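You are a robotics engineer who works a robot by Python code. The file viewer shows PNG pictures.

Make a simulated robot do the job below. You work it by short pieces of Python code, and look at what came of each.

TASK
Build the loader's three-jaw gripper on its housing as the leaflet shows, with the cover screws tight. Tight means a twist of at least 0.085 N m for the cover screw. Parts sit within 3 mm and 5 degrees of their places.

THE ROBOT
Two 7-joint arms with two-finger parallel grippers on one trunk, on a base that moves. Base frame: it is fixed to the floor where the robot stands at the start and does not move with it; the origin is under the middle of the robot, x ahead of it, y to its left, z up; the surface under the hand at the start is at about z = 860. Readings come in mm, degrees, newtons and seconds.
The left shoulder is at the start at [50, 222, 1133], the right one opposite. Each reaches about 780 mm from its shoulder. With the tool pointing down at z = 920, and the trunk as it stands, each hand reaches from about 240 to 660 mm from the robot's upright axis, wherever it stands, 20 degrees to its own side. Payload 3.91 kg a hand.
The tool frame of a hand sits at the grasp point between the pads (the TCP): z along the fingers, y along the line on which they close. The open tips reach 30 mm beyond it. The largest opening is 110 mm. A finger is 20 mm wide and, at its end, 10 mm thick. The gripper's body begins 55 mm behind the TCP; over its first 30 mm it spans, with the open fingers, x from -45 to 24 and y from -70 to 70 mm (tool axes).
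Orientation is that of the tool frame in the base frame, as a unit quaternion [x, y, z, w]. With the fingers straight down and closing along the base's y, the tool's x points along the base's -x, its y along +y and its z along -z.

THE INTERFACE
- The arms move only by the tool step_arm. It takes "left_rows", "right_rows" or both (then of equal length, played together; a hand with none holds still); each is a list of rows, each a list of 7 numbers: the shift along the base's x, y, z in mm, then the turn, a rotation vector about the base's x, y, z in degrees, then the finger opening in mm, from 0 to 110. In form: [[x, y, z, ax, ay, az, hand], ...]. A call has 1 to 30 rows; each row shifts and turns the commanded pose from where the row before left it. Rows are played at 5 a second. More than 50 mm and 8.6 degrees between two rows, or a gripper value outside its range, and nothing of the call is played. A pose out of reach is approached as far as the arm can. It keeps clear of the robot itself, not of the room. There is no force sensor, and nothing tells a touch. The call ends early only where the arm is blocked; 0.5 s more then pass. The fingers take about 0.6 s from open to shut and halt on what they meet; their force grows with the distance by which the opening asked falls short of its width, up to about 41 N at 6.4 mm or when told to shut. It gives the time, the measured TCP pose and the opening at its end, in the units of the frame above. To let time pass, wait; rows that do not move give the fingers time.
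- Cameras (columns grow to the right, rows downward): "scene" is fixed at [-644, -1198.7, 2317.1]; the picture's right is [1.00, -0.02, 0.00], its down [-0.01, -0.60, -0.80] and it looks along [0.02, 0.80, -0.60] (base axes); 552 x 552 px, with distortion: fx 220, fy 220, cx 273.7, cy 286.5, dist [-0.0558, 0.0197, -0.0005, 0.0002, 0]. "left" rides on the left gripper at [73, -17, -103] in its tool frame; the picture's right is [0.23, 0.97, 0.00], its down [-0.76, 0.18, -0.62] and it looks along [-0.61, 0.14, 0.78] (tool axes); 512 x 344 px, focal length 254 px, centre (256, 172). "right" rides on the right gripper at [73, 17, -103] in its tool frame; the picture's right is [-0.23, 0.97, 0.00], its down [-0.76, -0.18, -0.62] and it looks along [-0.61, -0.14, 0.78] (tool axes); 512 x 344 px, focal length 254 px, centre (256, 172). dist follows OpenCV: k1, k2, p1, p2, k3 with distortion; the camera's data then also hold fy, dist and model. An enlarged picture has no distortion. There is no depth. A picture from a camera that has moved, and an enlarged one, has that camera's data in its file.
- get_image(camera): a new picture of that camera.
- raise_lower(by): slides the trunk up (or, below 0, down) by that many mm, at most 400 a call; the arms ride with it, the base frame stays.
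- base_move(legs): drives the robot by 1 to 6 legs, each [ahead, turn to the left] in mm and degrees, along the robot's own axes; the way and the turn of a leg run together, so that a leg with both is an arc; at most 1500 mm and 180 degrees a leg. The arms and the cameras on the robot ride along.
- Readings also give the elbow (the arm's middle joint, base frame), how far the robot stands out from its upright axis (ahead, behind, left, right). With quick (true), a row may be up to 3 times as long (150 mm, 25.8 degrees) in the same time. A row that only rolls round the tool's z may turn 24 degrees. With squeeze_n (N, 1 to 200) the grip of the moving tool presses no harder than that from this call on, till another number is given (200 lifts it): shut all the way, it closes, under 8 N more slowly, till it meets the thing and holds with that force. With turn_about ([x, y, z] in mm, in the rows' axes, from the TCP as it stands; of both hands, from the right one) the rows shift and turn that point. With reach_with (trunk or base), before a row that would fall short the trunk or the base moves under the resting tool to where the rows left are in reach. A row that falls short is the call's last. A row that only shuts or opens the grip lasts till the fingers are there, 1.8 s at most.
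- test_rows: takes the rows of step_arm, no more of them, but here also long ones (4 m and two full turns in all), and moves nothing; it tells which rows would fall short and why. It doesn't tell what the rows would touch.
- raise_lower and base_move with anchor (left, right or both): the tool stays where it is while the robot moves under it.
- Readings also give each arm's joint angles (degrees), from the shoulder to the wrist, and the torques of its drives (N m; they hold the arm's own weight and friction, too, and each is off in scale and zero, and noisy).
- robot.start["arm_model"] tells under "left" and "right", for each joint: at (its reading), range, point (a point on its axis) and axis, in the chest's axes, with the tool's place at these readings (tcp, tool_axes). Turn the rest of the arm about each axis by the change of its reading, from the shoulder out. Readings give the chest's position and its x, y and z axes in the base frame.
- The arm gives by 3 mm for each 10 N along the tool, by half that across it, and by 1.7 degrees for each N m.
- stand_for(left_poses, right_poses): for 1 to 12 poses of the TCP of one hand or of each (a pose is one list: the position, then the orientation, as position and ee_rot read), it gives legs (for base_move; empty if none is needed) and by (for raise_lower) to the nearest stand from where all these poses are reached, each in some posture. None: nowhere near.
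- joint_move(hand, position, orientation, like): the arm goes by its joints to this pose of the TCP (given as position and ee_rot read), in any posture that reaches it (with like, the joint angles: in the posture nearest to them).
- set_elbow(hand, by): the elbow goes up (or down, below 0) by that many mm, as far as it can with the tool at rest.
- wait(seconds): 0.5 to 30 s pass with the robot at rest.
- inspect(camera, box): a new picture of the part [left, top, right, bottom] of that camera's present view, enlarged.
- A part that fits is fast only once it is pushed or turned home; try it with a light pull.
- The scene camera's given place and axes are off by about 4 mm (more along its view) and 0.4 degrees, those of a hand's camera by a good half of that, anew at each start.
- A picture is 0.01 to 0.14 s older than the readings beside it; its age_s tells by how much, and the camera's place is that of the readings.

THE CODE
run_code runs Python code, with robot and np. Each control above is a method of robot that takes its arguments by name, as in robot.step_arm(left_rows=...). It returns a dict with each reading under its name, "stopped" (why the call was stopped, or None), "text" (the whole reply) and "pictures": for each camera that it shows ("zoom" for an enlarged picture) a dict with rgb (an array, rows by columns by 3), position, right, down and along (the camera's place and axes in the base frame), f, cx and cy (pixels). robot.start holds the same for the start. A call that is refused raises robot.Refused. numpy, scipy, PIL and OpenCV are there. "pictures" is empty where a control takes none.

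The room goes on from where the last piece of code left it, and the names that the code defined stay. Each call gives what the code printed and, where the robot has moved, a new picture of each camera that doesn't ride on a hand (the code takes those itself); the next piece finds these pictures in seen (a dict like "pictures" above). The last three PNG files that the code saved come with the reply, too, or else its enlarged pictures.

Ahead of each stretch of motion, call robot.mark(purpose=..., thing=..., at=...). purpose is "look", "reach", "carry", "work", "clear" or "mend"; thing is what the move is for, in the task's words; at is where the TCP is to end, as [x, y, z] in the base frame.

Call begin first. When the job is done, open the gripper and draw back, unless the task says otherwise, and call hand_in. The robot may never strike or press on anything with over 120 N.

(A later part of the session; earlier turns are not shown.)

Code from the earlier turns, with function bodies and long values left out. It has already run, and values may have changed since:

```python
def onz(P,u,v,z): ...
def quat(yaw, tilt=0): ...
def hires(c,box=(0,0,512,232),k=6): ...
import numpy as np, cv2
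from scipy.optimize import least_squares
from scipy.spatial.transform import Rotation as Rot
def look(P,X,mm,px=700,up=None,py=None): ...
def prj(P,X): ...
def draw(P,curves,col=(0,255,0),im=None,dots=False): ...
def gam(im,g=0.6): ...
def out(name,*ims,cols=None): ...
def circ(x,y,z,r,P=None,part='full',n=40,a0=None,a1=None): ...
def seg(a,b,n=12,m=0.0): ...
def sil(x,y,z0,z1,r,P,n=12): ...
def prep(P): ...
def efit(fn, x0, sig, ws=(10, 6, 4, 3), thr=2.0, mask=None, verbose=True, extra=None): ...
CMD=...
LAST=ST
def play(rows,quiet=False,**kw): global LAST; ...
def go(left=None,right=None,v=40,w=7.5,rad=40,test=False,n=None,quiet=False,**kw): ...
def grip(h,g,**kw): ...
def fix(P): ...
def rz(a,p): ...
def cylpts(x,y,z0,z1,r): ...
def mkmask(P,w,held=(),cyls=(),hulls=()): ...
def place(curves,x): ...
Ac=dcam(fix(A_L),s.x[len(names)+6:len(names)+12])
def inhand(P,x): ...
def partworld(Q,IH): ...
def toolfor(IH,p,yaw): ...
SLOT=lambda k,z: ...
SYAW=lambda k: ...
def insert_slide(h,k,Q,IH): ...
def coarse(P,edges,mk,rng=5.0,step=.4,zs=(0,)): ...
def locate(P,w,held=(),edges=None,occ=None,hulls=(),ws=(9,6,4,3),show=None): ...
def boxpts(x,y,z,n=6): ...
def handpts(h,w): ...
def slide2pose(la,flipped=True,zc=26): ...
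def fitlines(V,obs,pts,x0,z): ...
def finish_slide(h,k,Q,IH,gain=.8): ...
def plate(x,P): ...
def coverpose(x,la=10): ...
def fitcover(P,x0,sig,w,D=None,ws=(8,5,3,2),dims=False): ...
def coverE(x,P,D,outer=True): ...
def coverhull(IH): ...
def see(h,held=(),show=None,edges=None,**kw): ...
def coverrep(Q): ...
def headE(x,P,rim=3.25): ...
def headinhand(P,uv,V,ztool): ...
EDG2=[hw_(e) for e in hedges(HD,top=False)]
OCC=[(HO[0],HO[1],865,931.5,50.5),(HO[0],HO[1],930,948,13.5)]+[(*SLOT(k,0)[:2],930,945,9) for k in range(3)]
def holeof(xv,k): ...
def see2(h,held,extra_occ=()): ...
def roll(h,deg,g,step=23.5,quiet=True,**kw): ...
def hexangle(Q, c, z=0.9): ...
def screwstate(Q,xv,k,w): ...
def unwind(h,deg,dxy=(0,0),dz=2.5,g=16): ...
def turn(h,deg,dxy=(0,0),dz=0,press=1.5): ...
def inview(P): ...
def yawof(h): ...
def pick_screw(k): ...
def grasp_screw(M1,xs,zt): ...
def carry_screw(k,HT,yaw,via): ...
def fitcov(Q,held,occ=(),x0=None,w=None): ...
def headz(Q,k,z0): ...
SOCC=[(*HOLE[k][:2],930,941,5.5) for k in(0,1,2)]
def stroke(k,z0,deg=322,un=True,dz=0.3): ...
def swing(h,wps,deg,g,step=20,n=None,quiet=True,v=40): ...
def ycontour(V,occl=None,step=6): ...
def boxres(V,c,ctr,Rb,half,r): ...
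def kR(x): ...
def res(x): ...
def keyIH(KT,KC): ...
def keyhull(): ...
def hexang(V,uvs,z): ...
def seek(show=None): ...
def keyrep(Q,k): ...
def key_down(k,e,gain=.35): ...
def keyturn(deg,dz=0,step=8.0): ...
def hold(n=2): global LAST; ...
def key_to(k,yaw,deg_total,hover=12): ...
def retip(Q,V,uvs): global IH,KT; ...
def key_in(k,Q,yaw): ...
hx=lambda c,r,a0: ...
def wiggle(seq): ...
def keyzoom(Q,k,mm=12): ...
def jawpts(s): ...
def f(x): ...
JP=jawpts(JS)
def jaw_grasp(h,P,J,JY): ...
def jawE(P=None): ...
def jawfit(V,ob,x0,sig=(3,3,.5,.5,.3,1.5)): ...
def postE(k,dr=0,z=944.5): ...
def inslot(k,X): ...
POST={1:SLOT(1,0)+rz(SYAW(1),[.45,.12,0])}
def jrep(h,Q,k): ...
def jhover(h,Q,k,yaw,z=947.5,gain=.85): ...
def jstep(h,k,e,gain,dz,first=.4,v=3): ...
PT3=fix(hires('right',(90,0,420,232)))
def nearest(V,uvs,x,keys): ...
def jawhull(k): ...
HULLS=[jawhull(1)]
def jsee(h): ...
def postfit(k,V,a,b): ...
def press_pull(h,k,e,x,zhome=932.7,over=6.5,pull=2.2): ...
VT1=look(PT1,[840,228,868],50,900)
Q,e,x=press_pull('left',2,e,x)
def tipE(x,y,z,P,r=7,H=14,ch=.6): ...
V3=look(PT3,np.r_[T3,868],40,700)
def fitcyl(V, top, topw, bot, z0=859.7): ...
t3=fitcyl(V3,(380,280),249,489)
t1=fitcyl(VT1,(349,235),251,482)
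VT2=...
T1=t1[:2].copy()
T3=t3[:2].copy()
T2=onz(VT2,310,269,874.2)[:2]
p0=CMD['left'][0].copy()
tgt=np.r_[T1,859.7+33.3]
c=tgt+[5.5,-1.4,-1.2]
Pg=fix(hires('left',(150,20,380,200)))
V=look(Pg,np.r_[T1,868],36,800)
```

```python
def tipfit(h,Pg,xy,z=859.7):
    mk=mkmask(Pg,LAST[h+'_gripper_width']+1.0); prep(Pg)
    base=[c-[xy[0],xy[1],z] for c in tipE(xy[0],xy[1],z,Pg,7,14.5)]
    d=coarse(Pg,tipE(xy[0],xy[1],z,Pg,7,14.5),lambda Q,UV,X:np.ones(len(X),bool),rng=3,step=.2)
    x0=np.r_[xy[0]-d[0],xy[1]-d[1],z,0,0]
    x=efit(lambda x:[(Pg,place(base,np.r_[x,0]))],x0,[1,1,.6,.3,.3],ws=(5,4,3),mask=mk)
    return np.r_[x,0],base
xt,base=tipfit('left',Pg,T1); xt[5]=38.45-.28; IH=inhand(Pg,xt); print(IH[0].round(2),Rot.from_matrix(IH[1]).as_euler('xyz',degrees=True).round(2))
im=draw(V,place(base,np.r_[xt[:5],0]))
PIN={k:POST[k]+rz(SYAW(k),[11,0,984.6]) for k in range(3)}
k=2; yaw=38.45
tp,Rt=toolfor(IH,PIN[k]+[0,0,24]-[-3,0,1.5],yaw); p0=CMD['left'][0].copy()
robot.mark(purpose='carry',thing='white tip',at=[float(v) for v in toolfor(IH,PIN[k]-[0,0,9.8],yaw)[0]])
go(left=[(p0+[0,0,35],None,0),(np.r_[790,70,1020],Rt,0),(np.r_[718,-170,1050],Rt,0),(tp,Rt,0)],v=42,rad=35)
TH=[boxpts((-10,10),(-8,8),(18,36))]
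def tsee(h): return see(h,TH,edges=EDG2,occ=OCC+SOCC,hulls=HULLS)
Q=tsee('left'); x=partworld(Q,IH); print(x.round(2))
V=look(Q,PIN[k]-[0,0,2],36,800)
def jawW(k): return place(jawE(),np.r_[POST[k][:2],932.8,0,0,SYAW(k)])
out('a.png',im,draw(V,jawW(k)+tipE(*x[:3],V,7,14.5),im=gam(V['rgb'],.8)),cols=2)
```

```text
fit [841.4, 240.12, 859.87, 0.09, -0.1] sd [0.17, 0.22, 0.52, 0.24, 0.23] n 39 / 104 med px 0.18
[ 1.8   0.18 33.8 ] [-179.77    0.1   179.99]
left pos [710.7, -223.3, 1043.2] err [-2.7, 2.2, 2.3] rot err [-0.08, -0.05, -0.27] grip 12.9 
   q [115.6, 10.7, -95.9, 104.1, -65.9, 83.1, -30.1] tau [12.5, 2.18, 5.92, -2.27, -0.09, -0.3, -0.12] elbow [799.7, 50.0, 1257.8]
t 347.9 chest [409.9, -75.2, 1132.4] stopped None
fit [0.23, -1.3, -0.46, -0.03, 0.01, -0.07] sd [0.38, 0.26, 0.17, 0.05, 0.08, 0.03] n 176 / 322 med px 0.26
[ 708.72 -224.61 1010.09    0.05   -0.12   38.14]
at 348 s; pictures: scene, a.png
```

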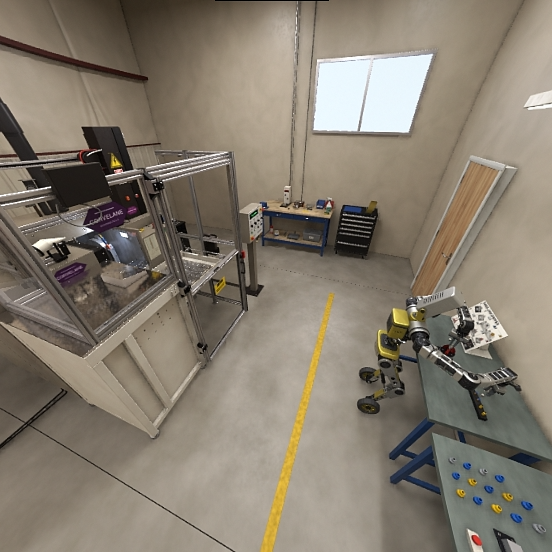

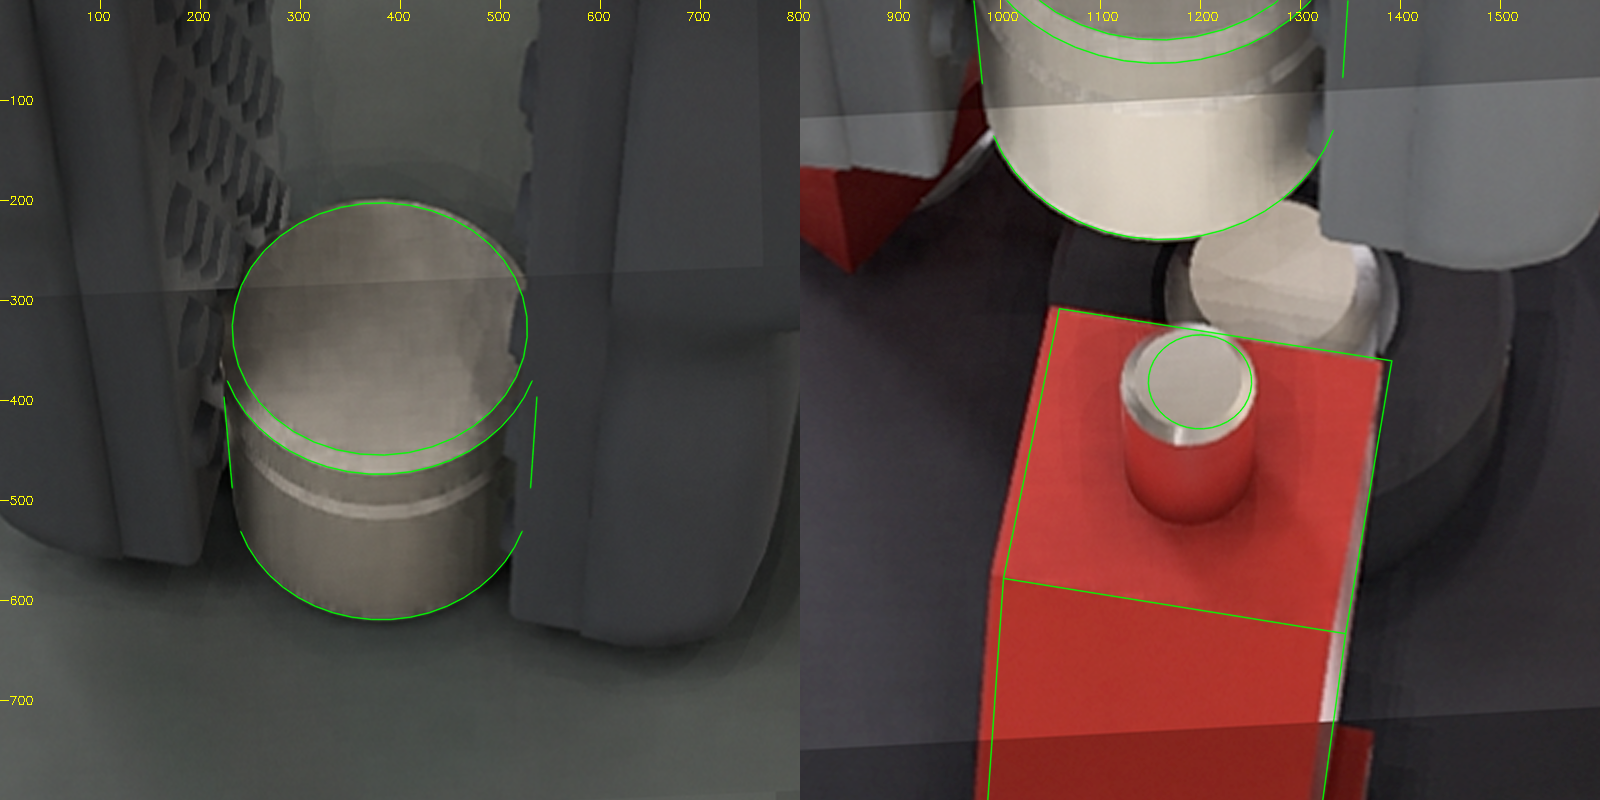

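```python
def jawE2(P,k):
    # edges of mounted jaw k that face the camera, in the jaw's frame
    p=JP; c=rz(-SYAW(k),P['position']-np.r_[POST[k][:2],932.8])
    pr=[('uRR','uRL'),('uFR','uRR'),('uFL','uRL'),('uFR','uFL')]
    if c[0]<0: pr+=[('wRR','wRL'),('wRR','uRR'),('wRL','uRL'),('bRR','bRL')]
    if c[1]>8: pr+=[('uFL','vFL'),('wRL','uRL'),('bRL','bFL'),('tRL','tFL')]
    if c[1]<-8: pr+=[('uFR','vFR'),('wRR','uRR'),('bRR','bFR'),('tRR','tFR')]
    if c[0]>18: pr+=[('uFR','vFR'),('uFL','vFL'),('vFR','vFL')]
    return [seg(p[a],p[b],m=.1) for a,b in dict.fromkeys(pr)]
JX={k:np.r_[POST[k][:2],932.8,0,0,SYAW(k)] for k in range(3)}
def pinfit(h,Q,k,held=None):
    mk=mkmask(Q,LAST[h+'_gripper_width'],held or TH,hulls=[]); prep(Q); E=jawE2(Q,k)
    x=efit(lambda x:[(Q,place(E,x))],JX[k],[.6,.6,.2,.3,.3,.5],ws=(7,5,3),mask=mk,verbose=False)
    return x,place([JP['pin'][None]],x)[0][0]
def trep(h,Q,k):
    xj,pin=pinfit(h,Q,k); x=partworld(Q,IH); e=x[:3]-pin
    print('pin',pin.round(2),'tip - pin top',e.round(2),'tilt',x[3:5].round(2),'lag',(x[2]-CMD[h][0][2]+IH[0][2]).round(2),'tau',LAST[h+'_joint torques']); return e,x,xj,pin
e,x,xj,pin=trep('left',Q,2); print(onz(V,388,377,pin[2]).round(2)); JX[2]=xj
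def tstep(h,k,e,gain,dz,first=.4,v=3,Rt=None):
    p0=CMD[h][0].copy(); go(**{h:[(p0+np.r_[-e[:2]*gain,dz*first],Rt,0),(p0+np.r_[-e[:2]*gain,dz],Rt,0)]},v=v,rad=.3 if abs(dz)<15 else 3,quiet=True)
    Q=tsee(h); return (Q,)+trep(h,Q,k)
def tshow(Q,k,x,xj):
    V=look(Q,PIN[k]-[0,0,4],36,700); out('a.png',draw(V,place(jawE2(Q,k),xj)+tipE(*x[:3],V,7,14.5),im=gam(V['rgb'],.8)))
Q,e,x,xj,pin=tstep('left',2,e,.7,1.8-e[2],first=.6,v=10)
tshow(Q,2,x,xj)
```

```text
pin [ 708.52 -226.19  984.63] tip - pin top [ 0.19  1.58 25.46] tilt [ 0.05 -0.12] lag 2.99 tau [12.5, 2.18, 5.92, -2.27, -0.09, -0.3, -0.12]
[ 708.62 -226.1   984.63]
fit [0.02, 0.18, 0.2, 0.06, 0.01, -0.05] sd [0.32, 0.22, 0.15, 0.05, 0.07, 0.03] n 187 / 322 med px 0.30
pin [ 708.53 -226.17  984.61] tip - pin top [-0.14  0.46  1.19] tilt [ 0.11 -0.1 ] lag 2.36 tau [12.5, 2.34, 5.93, -2.33, -0.04, -0.24, -0.15]
at 349 s; pictures: scene, a.png
```

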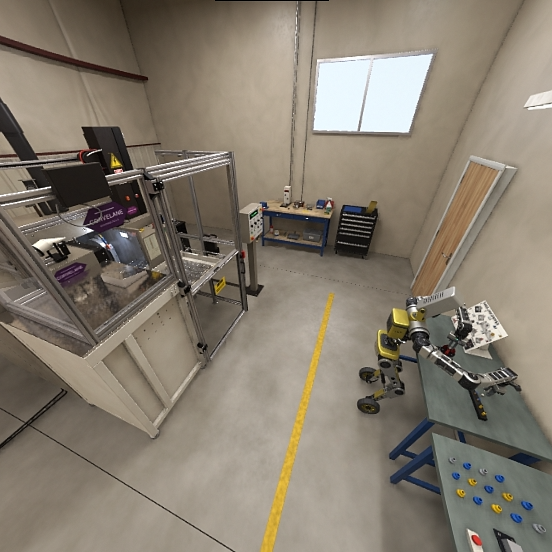

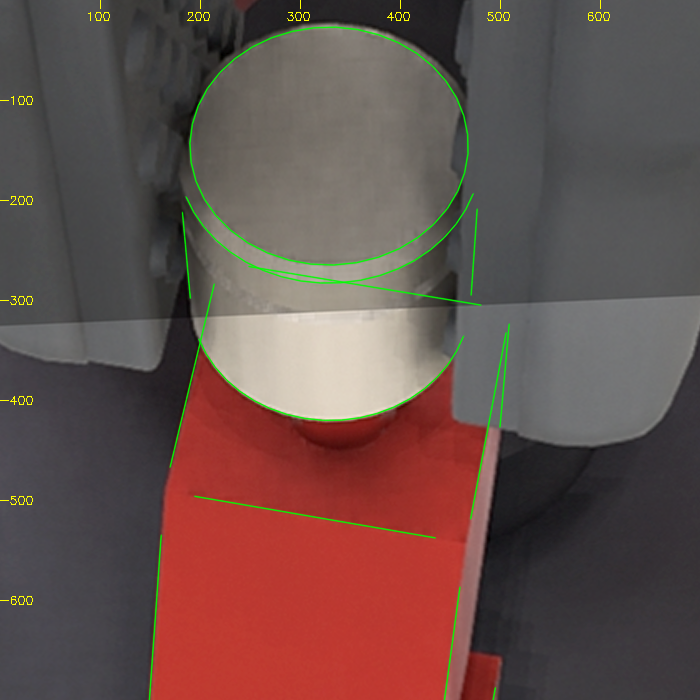

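```python
Q,e,x,xj,pin=tstep('left',2,e,.6,-4.5-e[2],first=.08,v=2.5)
tshow(Q,2,x,xj)
```

```text
fit [1.24, -0.4, 0.73, 0.06, 0.05, -0.03] sd [0.31, 0.21, 0.15, 0.05, 0.07, 0.02] n 188 / 322 med px 0.27
pin [ 708.52 -226.3   984.61] tip - pin top [ 0.2   0.15 -3.57] tilt [ 0.08 -0.15] lag 3.28 tau [11.45, 1.78, 5.2, -1.81, -0.03, -0.37, -0.08]
at 350 s; pictures: scene, a.png
```

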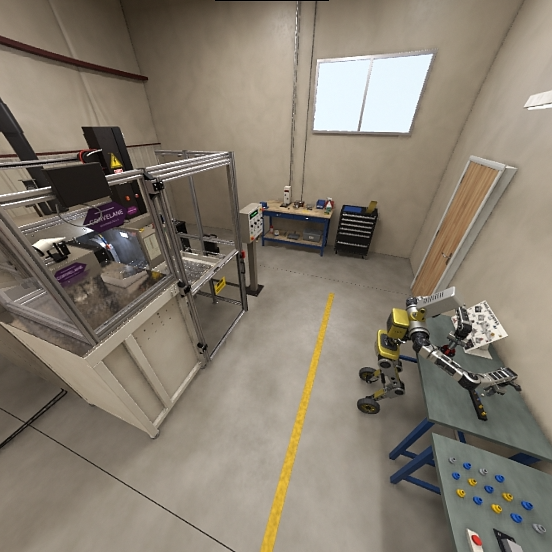

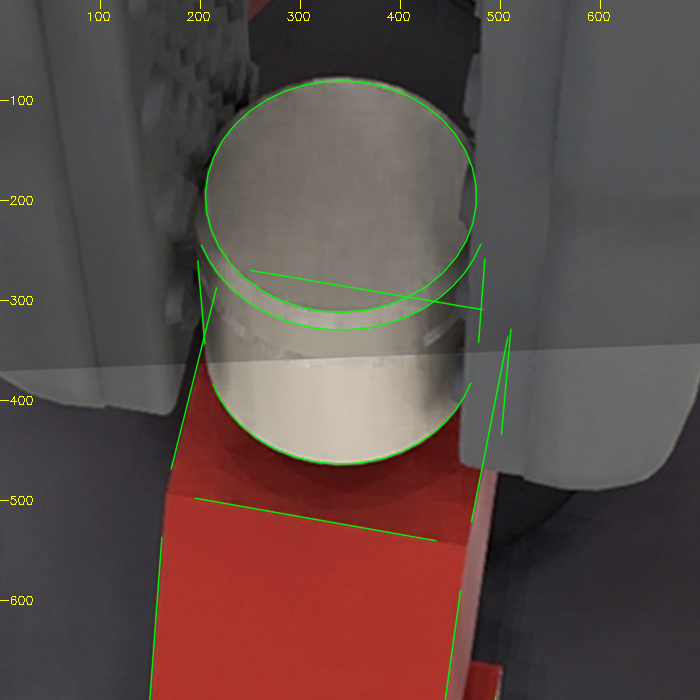

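```python
robot.mark(purpose='work',thing='white tip, press home',at=[float(v) for v in CMD['left'][0]+[0,0,-6]])
Q,e,x,xj,pin=tstep('left',2,e,.3,-11.5,first=.3,v=3)
tshow(Q,2,x,xj)
```

```text
fit [-0.66, 0.45, -0.51, 0.07, 0.02, -0.11] sd [0.3, 0.2, 0.14, 0.05, 0.07, 0.02] n 187 / 322 med px 0.29
pin [ 709.02 -226.78  984.58] tip - pin top [ 0.19  0.12 -9.84] tilt [-0.08 -0.16] lag 8.49 tau [8.62, 0.29, 2.88, -1.26, -0.22, -0.71, -0.08]
at 351 s; pictures: scene, a.png
```

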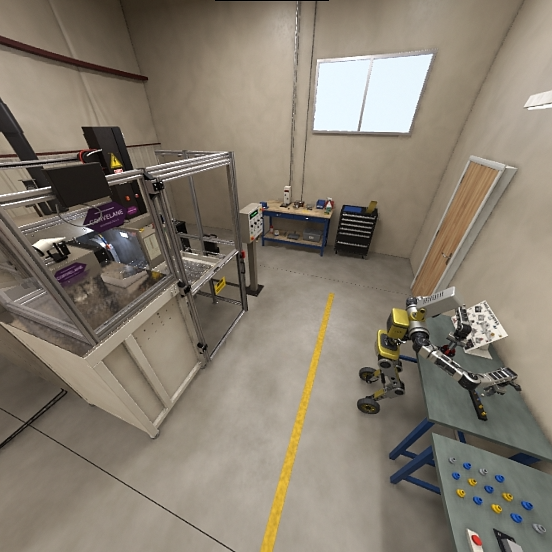

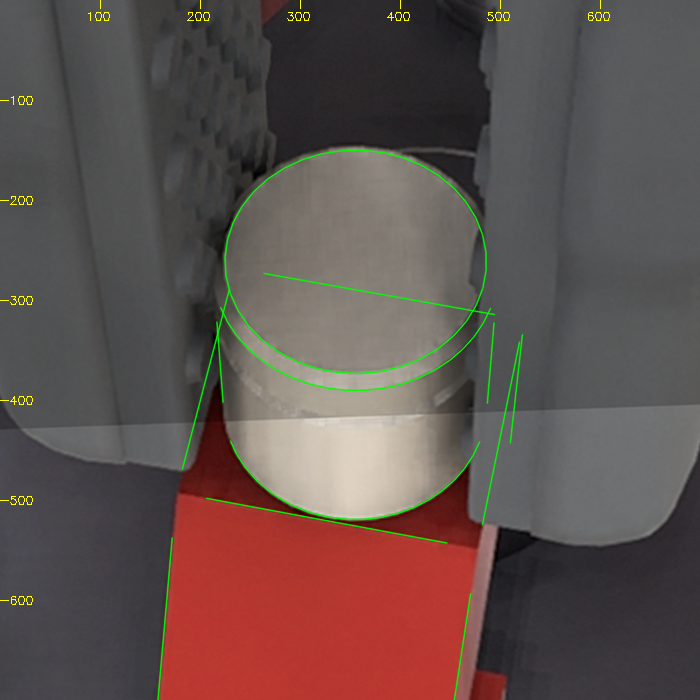

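```python
robot.mark(purpose='work',thing='white tip, light pull',at=[float(v) for v in CMD['left'][0]+[0,0,6]])
Q,e,x,xj,pin=tstep('left',2,e*0,0,7.7,first=.5,v=4)
tshow(Q,2,x,xj)
```

```text
fit [0.75, -0.06, 0.66, 0.02, 0.04, -0.11] sd [0.3, 0.2, 0.14, 0.05, 0.07, 0.02] n 188 / 322 med px 0.26
pin [ 709.16 -226.51  984.66] tip - pin top [ 0.07 -0.02 -9.38] tilt [ 0.15 -0.07] lag 1.33 tau [13.71, 1.89, 6.31, -2.17, -0.04, -0.27, -0.09]
at 352 s; pictures: scene, a.png
```

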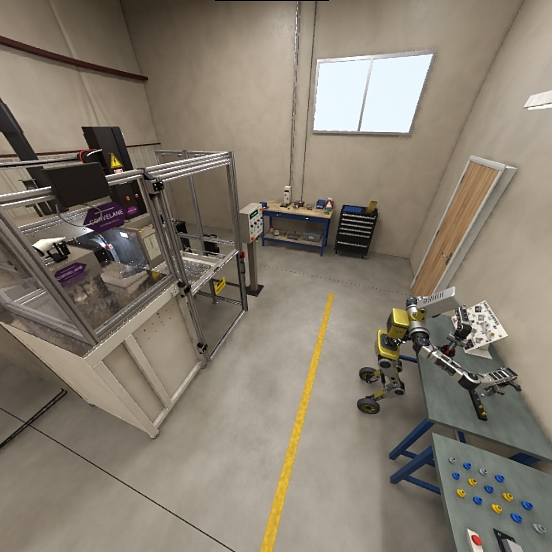

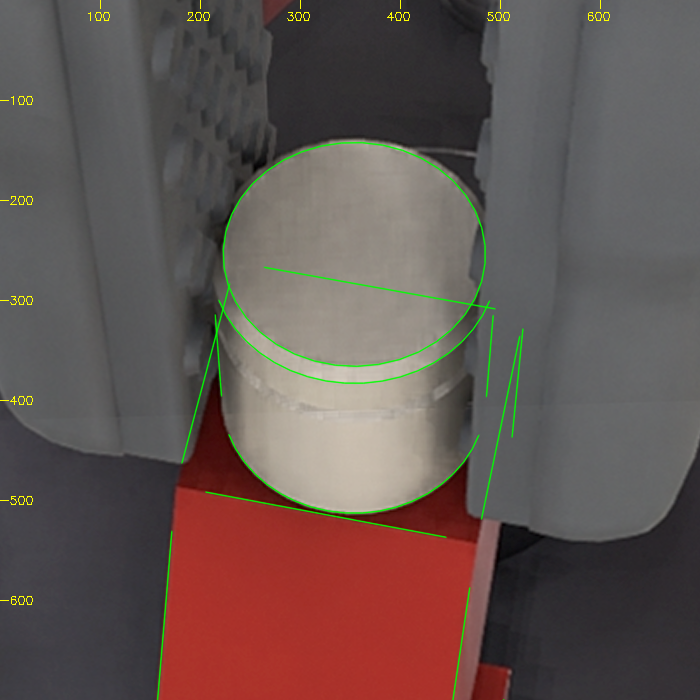

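```python
Q,e,x,xj,pin=tstep('left',2,e*0,0,1.0,first=.5,v=4)
tshow(Q,2,x,xj)
```

```text
fit [0.71, -0.12, 0.59, 0.01, 0.03, -0.11] sd [0.3, 0.2, 0.14, 0.05, 0.07, 0.02] n 188 / 322 med px 0.28
pin [ 709.13 -226.33  984.67] tip - pin top [ 0.08 -0.02 -9.34] tilt [ 0.18 -0.07] lag 0.38 tau [14.93, 2.59, 7.6, -2.79, 0.12, -0.17, -0.16]
at 353 s; pictures: scene, a.png
```

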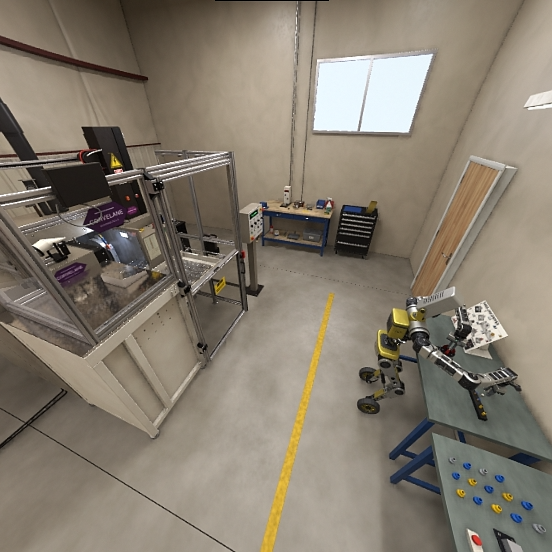

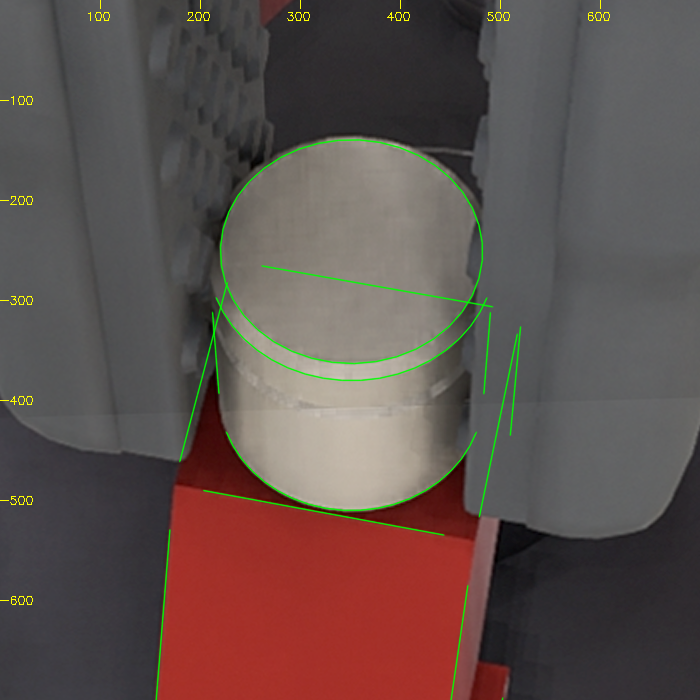

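```python
robot.mark(purpose='clear',thing='white tip',at=[710,-225,1040])
play({'left':[[0,0,-1.8,0,0,0,8],[0,0,0,0,0,0,26]]},quiet=True)
def tiphull(k): return cylpts(PIN[k][0],PIN[k][1],974,990.5,8)
HULLS.append(tiphull(2))
p0=CMD['left'][0].copy(); tgt=np.r_[T2,859.7+33.3]; c=tgt+[4.0,-1.0,-1.7]
robot.mark(purpose='reach',thing='white tip',at=[float(v) for v in tgt])
go(left=[(p0+[0,0,10],None,26),(p0+[0,0,34],None,26),(np.r_[800,-140,1035],quat(38.45),30),(c+[-4,-4,62],quat(38.45),30),(c+[0,0,22],quat(38.45),30),(c,quat(38.45),28)],v=36,rad=14,quiet=True)
grip('left',0)
Pg=fix(hires('left',(150,20,380,200)))
V=look(Pg,np.r_[T2,868],36,800)
xt,base=tipfit('left',Pg,T2); xt[5]=38.45-.2; IH=inhand(Pg,xt); print(IH[0].round(2),Rot.from_matrix(IH[1]).as_euler('xyz',degrees=True).round(2))
out('a.png',draw(V,place(base,np.r_[xt[:5],0])))
```

```text
left pos [889.9, -49.6, 892.8] err [-2.9, 2.2, 1.5] rot err [-0.03, -0.25, 0.09] grip 13.0 
   q [100.2, 45.0, -112.4, 104.3, -86.7, 73.5, -63.0] tau [13.24, -0.63, 6.17, -0.85, -0.01, -0.21, -0.12] elbow [815.4, 219.4, 1162.5]
t 356.7 chest [409.7, -76.2, 1132.4] stopped None
fit [889.33, -49.23, 860.0, -0.04, 0.02] sd [0.18, 0.22, 0.53, 0.24, 0.23] n 40 / 104 med px 0.14
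[ 0.45  0.25 34.41] [-179.8    -0.18 -179.73]
at 357 s; pictures: scene, a.png
```

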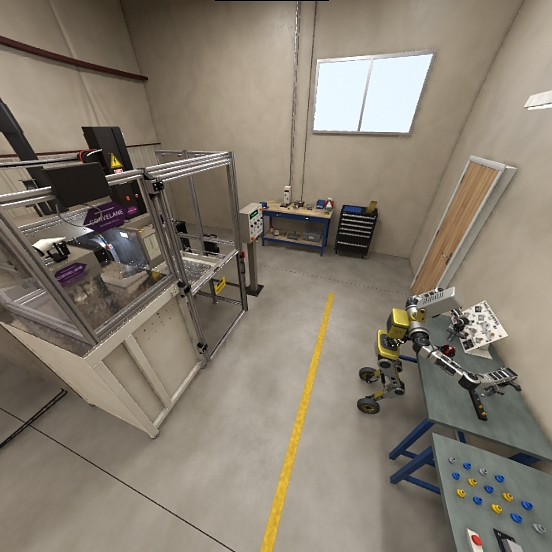

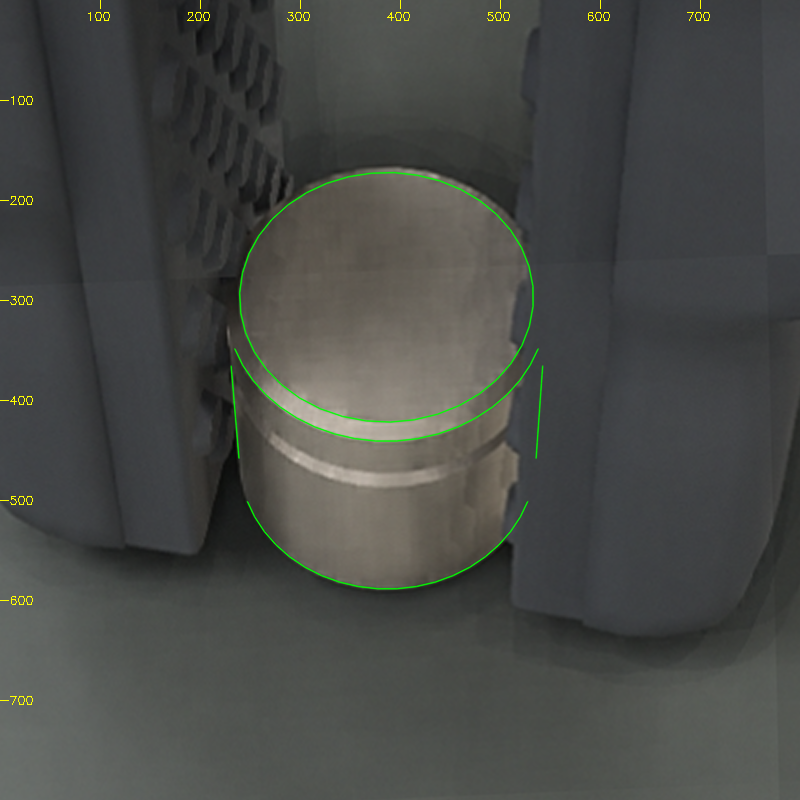

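```python
k=1; yaw=38.45
tp,Rt=toolfor(IH,PIN[k]+[0,0,23]-[-2.5,1,2.3],yaw); p0=CMD['left'][0].copy()
robot.mark(purpose='carry',thing='white tip',at=[float(v) for v in toolfor(IH,PIN[k]-[0,0,9.8],yaw)[0]])
go(left=[(p0+[0,0,35],None,0),(np.r_[835,-95,1020],Rt,0),(np.r_[750,-168,1048],Rt,0),(tp,Rt,0)],v=40,rad=35,quiet=True)
Q=tsee('left'); e,x,xj,pin=trep('left',Q,k); JX[k]=xj
V=look(Q,PIN[k]-[0,0,2],40,800)
out('a.png',draw(V,place(jawE2(Q,k),xj)+[circ(*pin,2.3)]+tipE(*x[:3],V,7,14.5),im=gam(V['rgb'],.8)))
```

```text
fit [-0.61, -0.87, -0.9, 0.03, -0.03, -0.13] sd [0.47, 0.33, 0.28, 0.07, 0.1, 0.05] n 102 / 322 med px 0.10
pin [ 723.71 -189.37  984.57] tip - pin top [-1.89  0.96 24.61] tilt [-0.05  0.02] lag 3.89 tau [11.99, 1.73, 5.74, -2.37, -0.06, -0.27, -0.16]
at 359 s; pictures: scene, a.png
```

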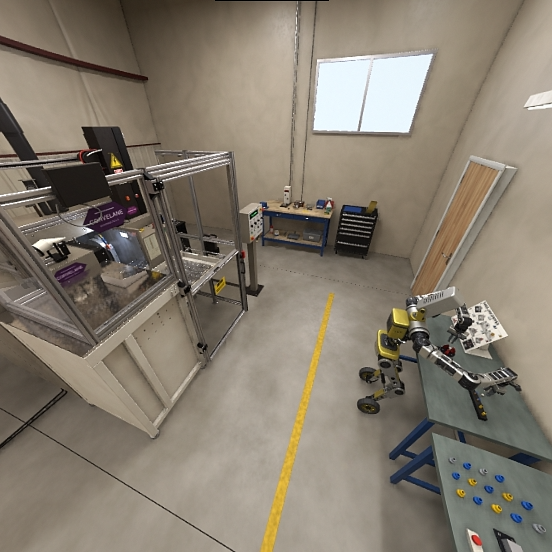

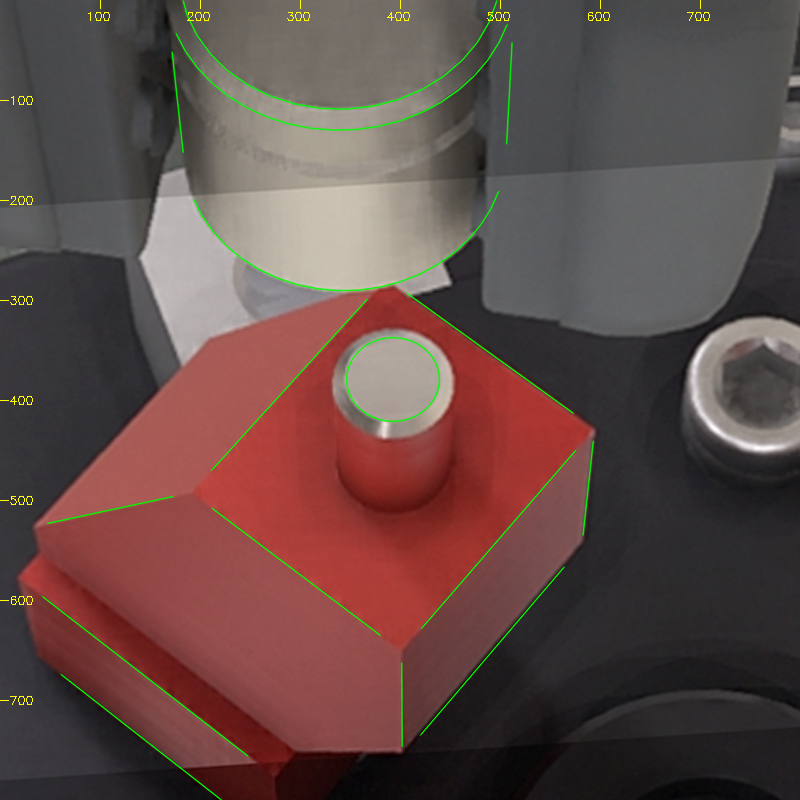

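```python
def tip_on(h,k,e,g0=.7):
    Q,e,x,xj,pin=tstep(h,k,e,g0,2.2-e[2],first=.6,v=10)
    if np.linalg.norm(e[:2])>.65: Q,e,x,xj,pin=tstep(h,k,e,.55,min(-.3,.7-e[2]),first=.5,v=2)
    if np.linalg.norm(e[:2])<.7: Q,e,x,xj,pin=tstep(h,k,e,.55,-4.5-e[2],first=.08,v=2.5)
    return Q,e,x,xj,pin
Q,e,x,xj,pin=tip_on('left',1,e)
tshow(Q,1,x,xj)
```

```text
fit [-0.46, -0.51, -1.48, -0.01, -0.0, 0.0] sd [0.42, 0.28, 0.25, 0.06, 0.1, 0.05] n 100 / 322 med px 0.18
pin [ 723.7  -189.29  984.5 ] tip - pin top [ 0.68 -0.64  0.92] tilt [-0.02  0.03] lag 2.53 tau [12.34, 0.7, 5.68, -2.11, -0.07, -0.26, -0.08]
fit [-0.55, -0.92, -0.38, 0.02, -0.02, -0.09] sd [0.42, 0.28, 0.25, 0.06, 0.1, 0.05] n 100 / 322 med px 0.14
pin [ 723.79 -189.3   984.51] tip - pin top [0.5  0.38 0.78] tilt [-0.01  0.08] lag 2.71 tau [12.95, 1.66, 5.79, -2.17, -0.07, -0.26, -0.09]
fit [-1.26, -0.13, -0.67, 0.02, -0.01, -0.12] sd [0.41, 0.28, 0.25, 0.06, 0.1, 0.05] n 101 / 322 med px 0.19
pin [ 723.47 -190.19  984.49] tip - pin top [ 0.4   0.41 -3.86] tilt [-0.16 -0.01] lag 3.32 tau [11.31, 1.03, 4.78, -1.76, 0.0, -0.08, -0.1]
at 362 s; pictures: scene, a.png
```

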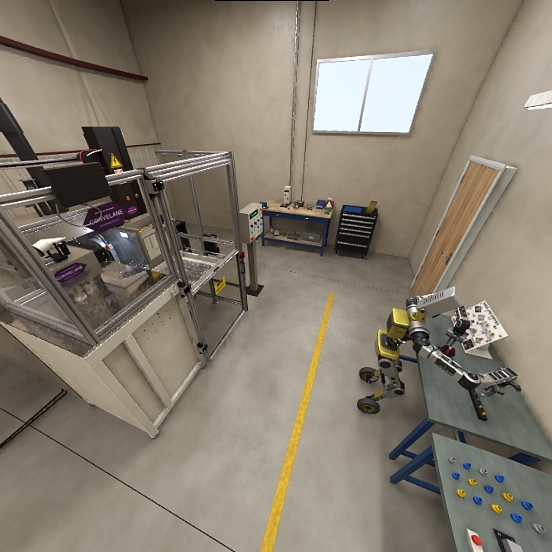

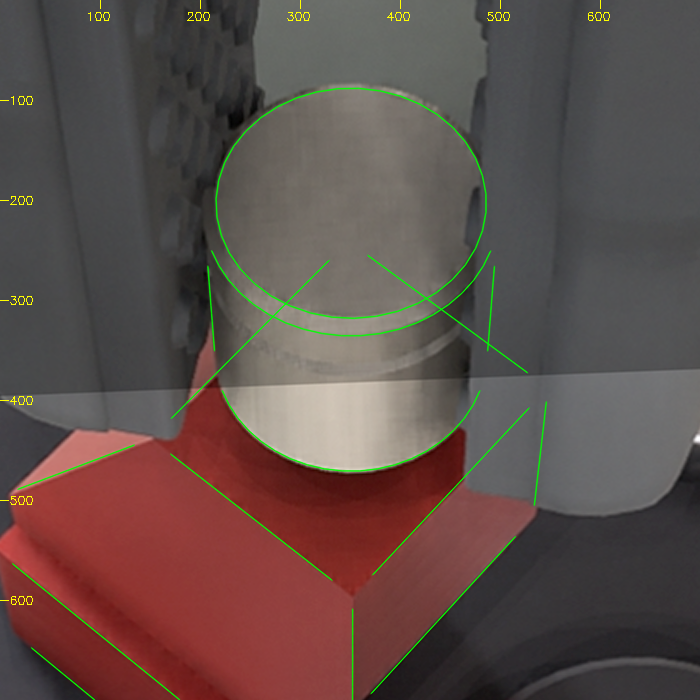

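```python
def tip_home(h,k,e,dz,pull):
    robot.mark(purpose='work',thing='white tip, press home',at=[float(v) for v in CMD[h][0]+[0,0,-6]])
    Q,e,x,xj,pin=tstep(h,k,e,0,dz,first=.3,v=3)
    V=look(Q,PIN[k]-[0,0,4],36,700); im=draw(V,place(jawE2(Q,k),xj)+tipE(*pin[:2],pin[2]-9.8,V,7,14.5),im=gam(V['rgb'],.8))
    lag=x[2]-CMD[h][0][2]+IH[0][2]
    if e[2]<-9.2:
        robot.mark(purpose='work',thing='white tip, light pull',at=[float(v) for v in CMD[h][0]+[0,0,6]])
        Q,e,x,xj,pin=tstep(h,k,e,0,lag+.45-pull,first=.5,v=4)
    V=look(Q,PIN[k]-[0,0,4],36,700); out('a.png',im,draw(V,place(jawE2(Q,k),xj)+tipE(*pin[:2],pin[2]-9.8,V,7,14.5),im=gam(V['rgb'],.8)),cols=2)
    return Q,e,x,xj,pin
Q,e,x,xj,pin=tip_home('left',1,e,-12.5,0.7)
```

```text
fit [0.57, -1.26, -1.36, 0.02, 0.02, -0.02] sd [0.39, 0.25, 0.22, 0.06, 0.1, 0.04] n 105 / 322 med px 0.18
pin [ 723.47 -190.48  984.51] tip - pin top [  0.3    0.19 -10.62] tilt [-0.37 -0.09] lag 9.08 tau [6.95, -0.68, 1.42, -0.64, -0.13, -0.36, -0.07]
fit [-0.6, -1.67, -1.13, 0.03, 0.0, -0.1] sd [0.39, 0.26, 0.23, 0.06, 0.1, 0.04] n 102 / 322 med px 0.18
pin [ 724.05 -189.4   984.58] tip - pin top [ 0.2   0.24 -9.96] tilt [0.07 0.1 ] lag 0.98 tau [14.12, 1.0, 6.69, -2.39, -0.12, -0.27, -0.06]
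at 364 s; pictures: scene, a.png
```

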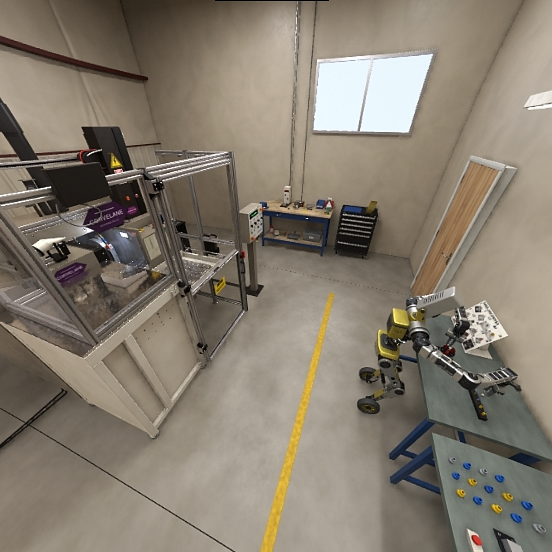

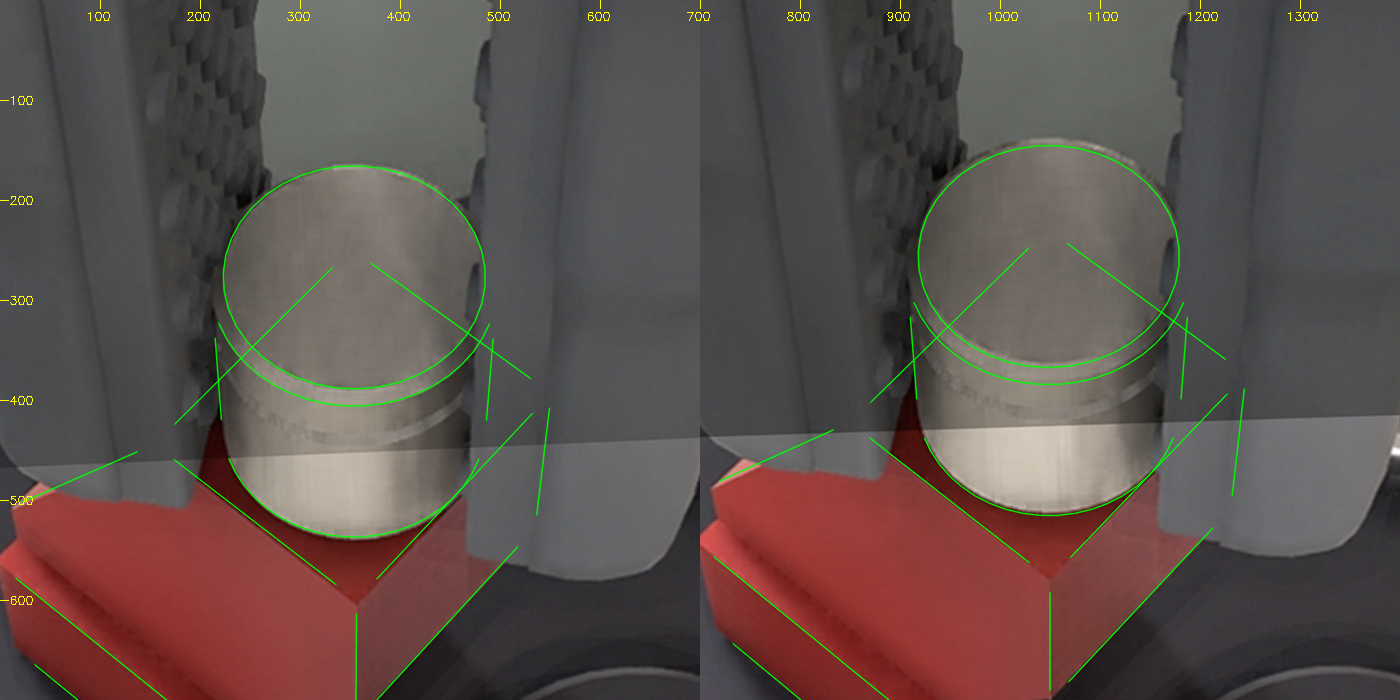

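```python
robot.mark(purpose='clear',thing='white tip',at=[770,70,1045])
play({'left':[[0,0,-1.6,0,0,0,8],[0,0,0,0,0,0,24]]},quiet=True)
HULLS.append(tiphull(1))
p0=CMD['left'][0].copy()
go(left=[(p0+[0,0,10],None,24),(p0+[0,0,36],None,24),(np.r_[770,70,1045],quat(38.45),50)],v=38,rad=14,quiet=True)
P=fix(hires('right',(150,20,380,200))); V3=look(P,np.r_[T3,868],40,700)
t3b=T3+(PT3['tp']*0)[:2]
mk=mkmask(P,30); prep(P); d=coarse(P,tipE(*T3,859.7,P,7,14.5),mk,rng=3,step=.2); t3b=T3-d[:2]; print(t3b,P['tp'])
tgt=np.r_[t3b,859.7+32.3]; d=tgt-P['tp']; p0=CMD['right'][0].copy()
robot.mark(purpose='reach',thing='white tip',at=[float(v) for v in tgt])
go(right=[(p0+d*[1,1,.4],None,28),(p0+d,None,26)],v=17,rad=10,quiet=True)
grip('right',0)
Pg=fix(hires('right',(130,20,380,200)))
V=look(Pg,np.r_[t3b,868],36,800)
xt,base=tipfit('right',Pg,t3b); xt[5]=yawof('right')-.2; IH=inhand(Pg,xt); print(IH[0].round(2),Rot.from_matrix(IH[1]).as_euler('xyz',degrees=True).round(2))
out('a.png',draw(V,place(base,np.r_[xt[:5],0])))
```

```text
[ 790.65410104 -525.50880852] [ 789.81136507 -529.51974939  939.06971529]
right pos [792.0, -525.4, 893.0] err [-0.0, -1.4, 2.1] rot err [-0.25, -0.07, -0.19] grip 12.8 
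   q [88.7, 46.0, -97.8, 79.7, -89.6, 81.2, 34.4] tau [10.5, -0.37, 8.06, 0.05, 0.05, 0.05, 0.02] elbow [511.2, -569.7, 1125.6]
t 369.3 chest [410.3, -76.0, 1134.8] stopped None
fit [790.63, -525.78, 859.74, -0.0, 0.07] sd [0.19, 0.16, 0.46, 0.27, 0.23] n 31 / 104 med px 0.15
[-0.06 -0.08 32.76] [ 179.83    0.1  -179.99]
at 369 s; pictures: scene, a.png
```

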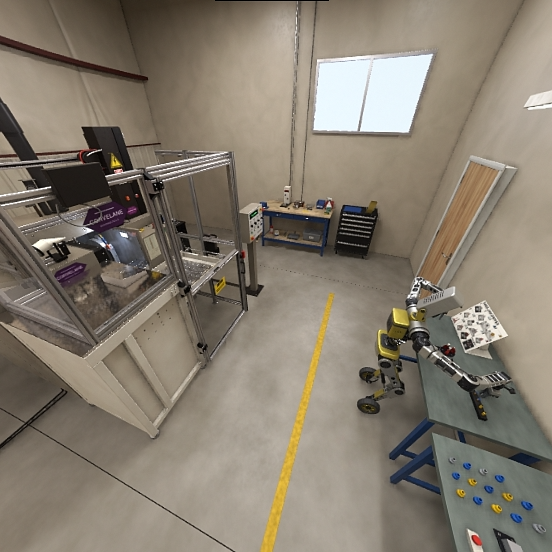

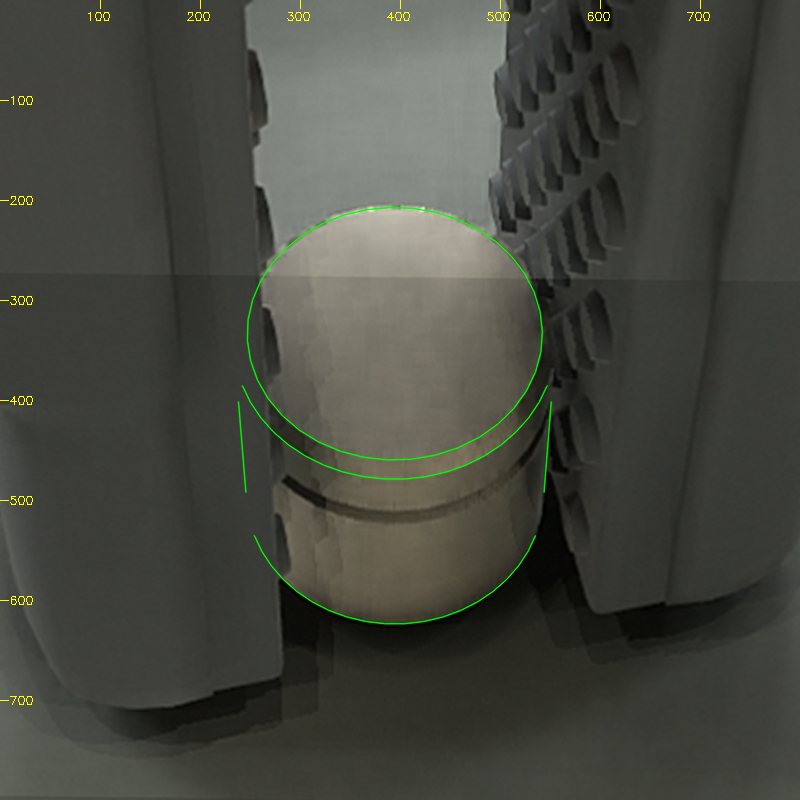

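```python
PR=fix(hires('right',(0,60,512,344)))
k=0; yaw=-201.55
tp,Rt=toolfor(IH,PIN[k]+[0,0,23]-[1,0,1.2],yaw); p0=CMD['right'][0].copy()
robot.mark(purpose='carry',thing='white tip',at=[float(v) for v in toolfor(IH,PIN[k]-[0,0,9.8],yaw)[0]])
go(right=[(p0+[0,0,75],None,0),(np.r_[775,-430,1025],Rt,0),(np.r_[754,-265,1048],Rt,0),(tp,Rt,0)],v=40,rad=30,quiet=True)
Q=tsee('right'); e,x,xj,pin=trep('right',Q,k); JX[k]=xj
V=look(Q,PIN[k]-[0,0,2],40,800)
out('a.png',draw(V,place(jawE2(Q,k),xj)+[circ(*pin,2.3)]+tipE(*x[:3],V,7,14.5),im=gam(V['rgb'],.8)))
```

```text
fit [2.18, 1.11, 0.41, 0.02, -0.04, -0.09] sd [0.28, 0.38, 0.16, 0.07, 0.06, 0.03] n 181 / 290 med px 0.24
pin [ 748.12 -220.22  984.6 ] tip - pin top [-0.16 -2.45 22.63] tilt [0.07 0.09] lag 0.83 tau [9.02, 0.57, 7.64, -1.09, -0.1, 0.01, 0.02]
at 372 s; pictures: scene, a.png
```

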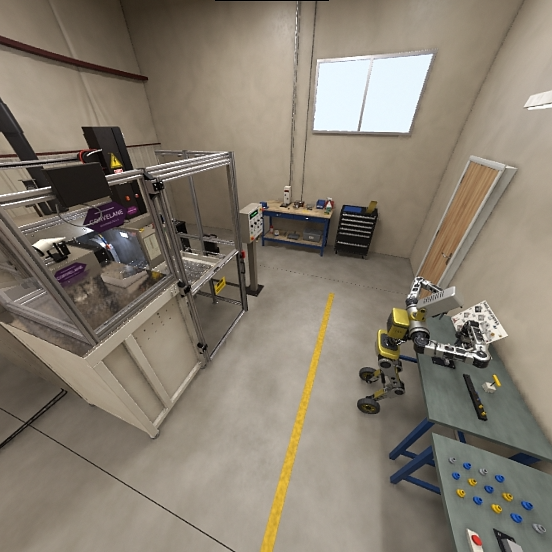

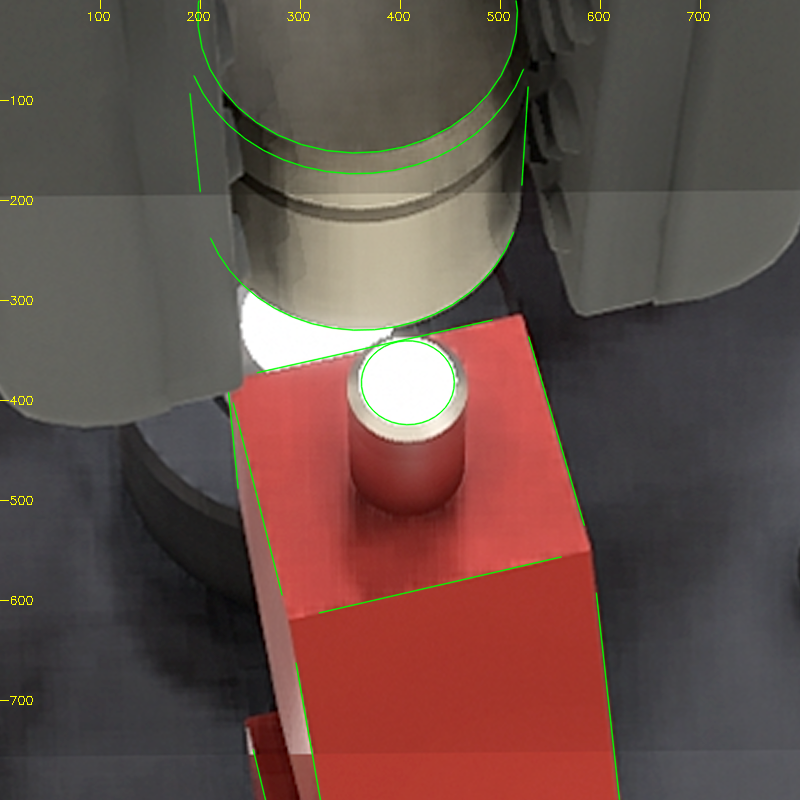

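```python
Q,e,x,xj,pin=tip_on('right',0,e,g0=.65)
tshow(Q,0,x,xj)
```

```text
fit [4.22, -0.74, -0.74, 0.02, -0.03, 0.0] sd [0.24, 0.34, 0.14, 0.07, 0.05, 0.03] n 181 / 290 med px 0.25
pin [ 748.11 -220.2   984.58] tip - pin top [ 0.75 -0.9   2.33] tilt [0.1 0.1] lag 0.93 tau [8.92, 0.69, 7.06, -0.91, -0.12, -0.08, 0.06]
fit [1.55, 0.5, -0.15, 0.11, -0.08, -0.04] sd [0.25, 0.35, 0.14, 0.07, 0.06, 0.03] n 180 / 290 med px 0.30
pin [ 748.14 -220.09  984.58] tip - pin top [-0.39 -0.92  1.04] tilt [0.05 0.07] lag 1.28 tau [8.85, 0.25, 7.8, -1.07, -0.01, -0.03, 0.03]
at 374 s; pictures: scene, a.png
```

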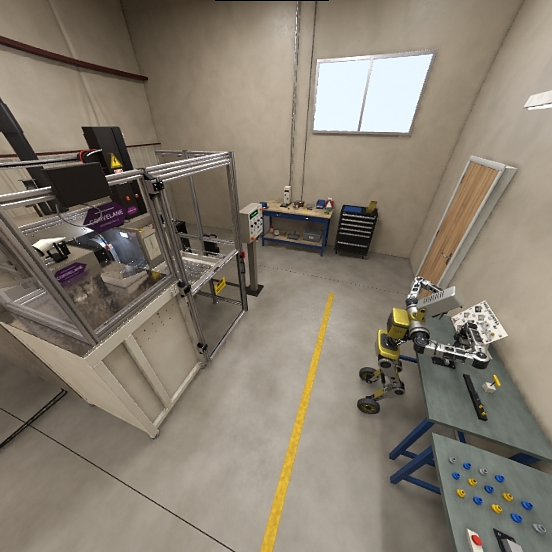

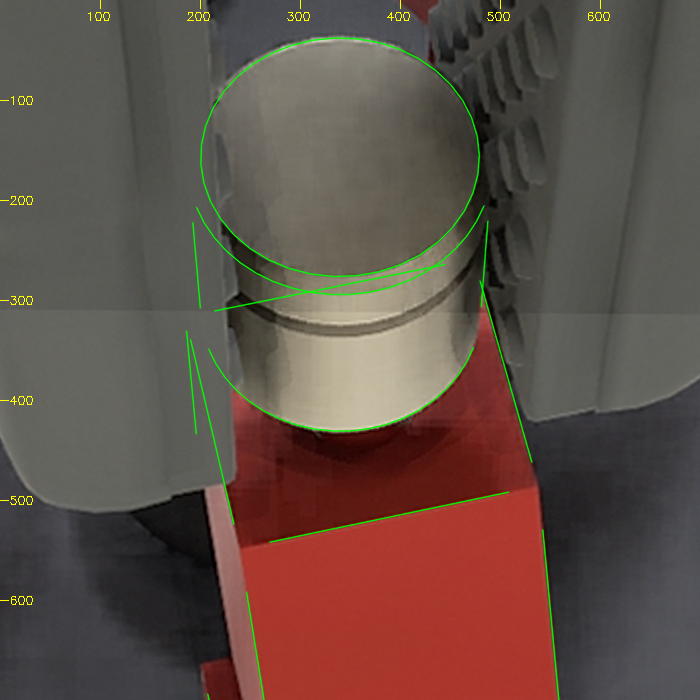

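```python
Q,e,x,xj,pin=tstep('right',0,e*[.6,1,1],.75,-4-e[2],first=.06,v=2.5)
tshow(Q,0,x,xj)
```

```text
fit [2.15, -0.96, 0.16, 0.06, 0.02, -0.01] sd [0.23, 0.34, 0.14, 0.07, 0.05, 0.03] n 178 / 290 med px 0.27
pin [ 748.54 -220.35  984.57] tip - pin top [ 0.59  1.37 -1.92] tilt [0.02 0.01] lag 3.34 tau [8.12, -0.13, 6.56, -0.95, -0.16, -0.22, -0.02]
at 375 s; pictures: scene, a.png
```

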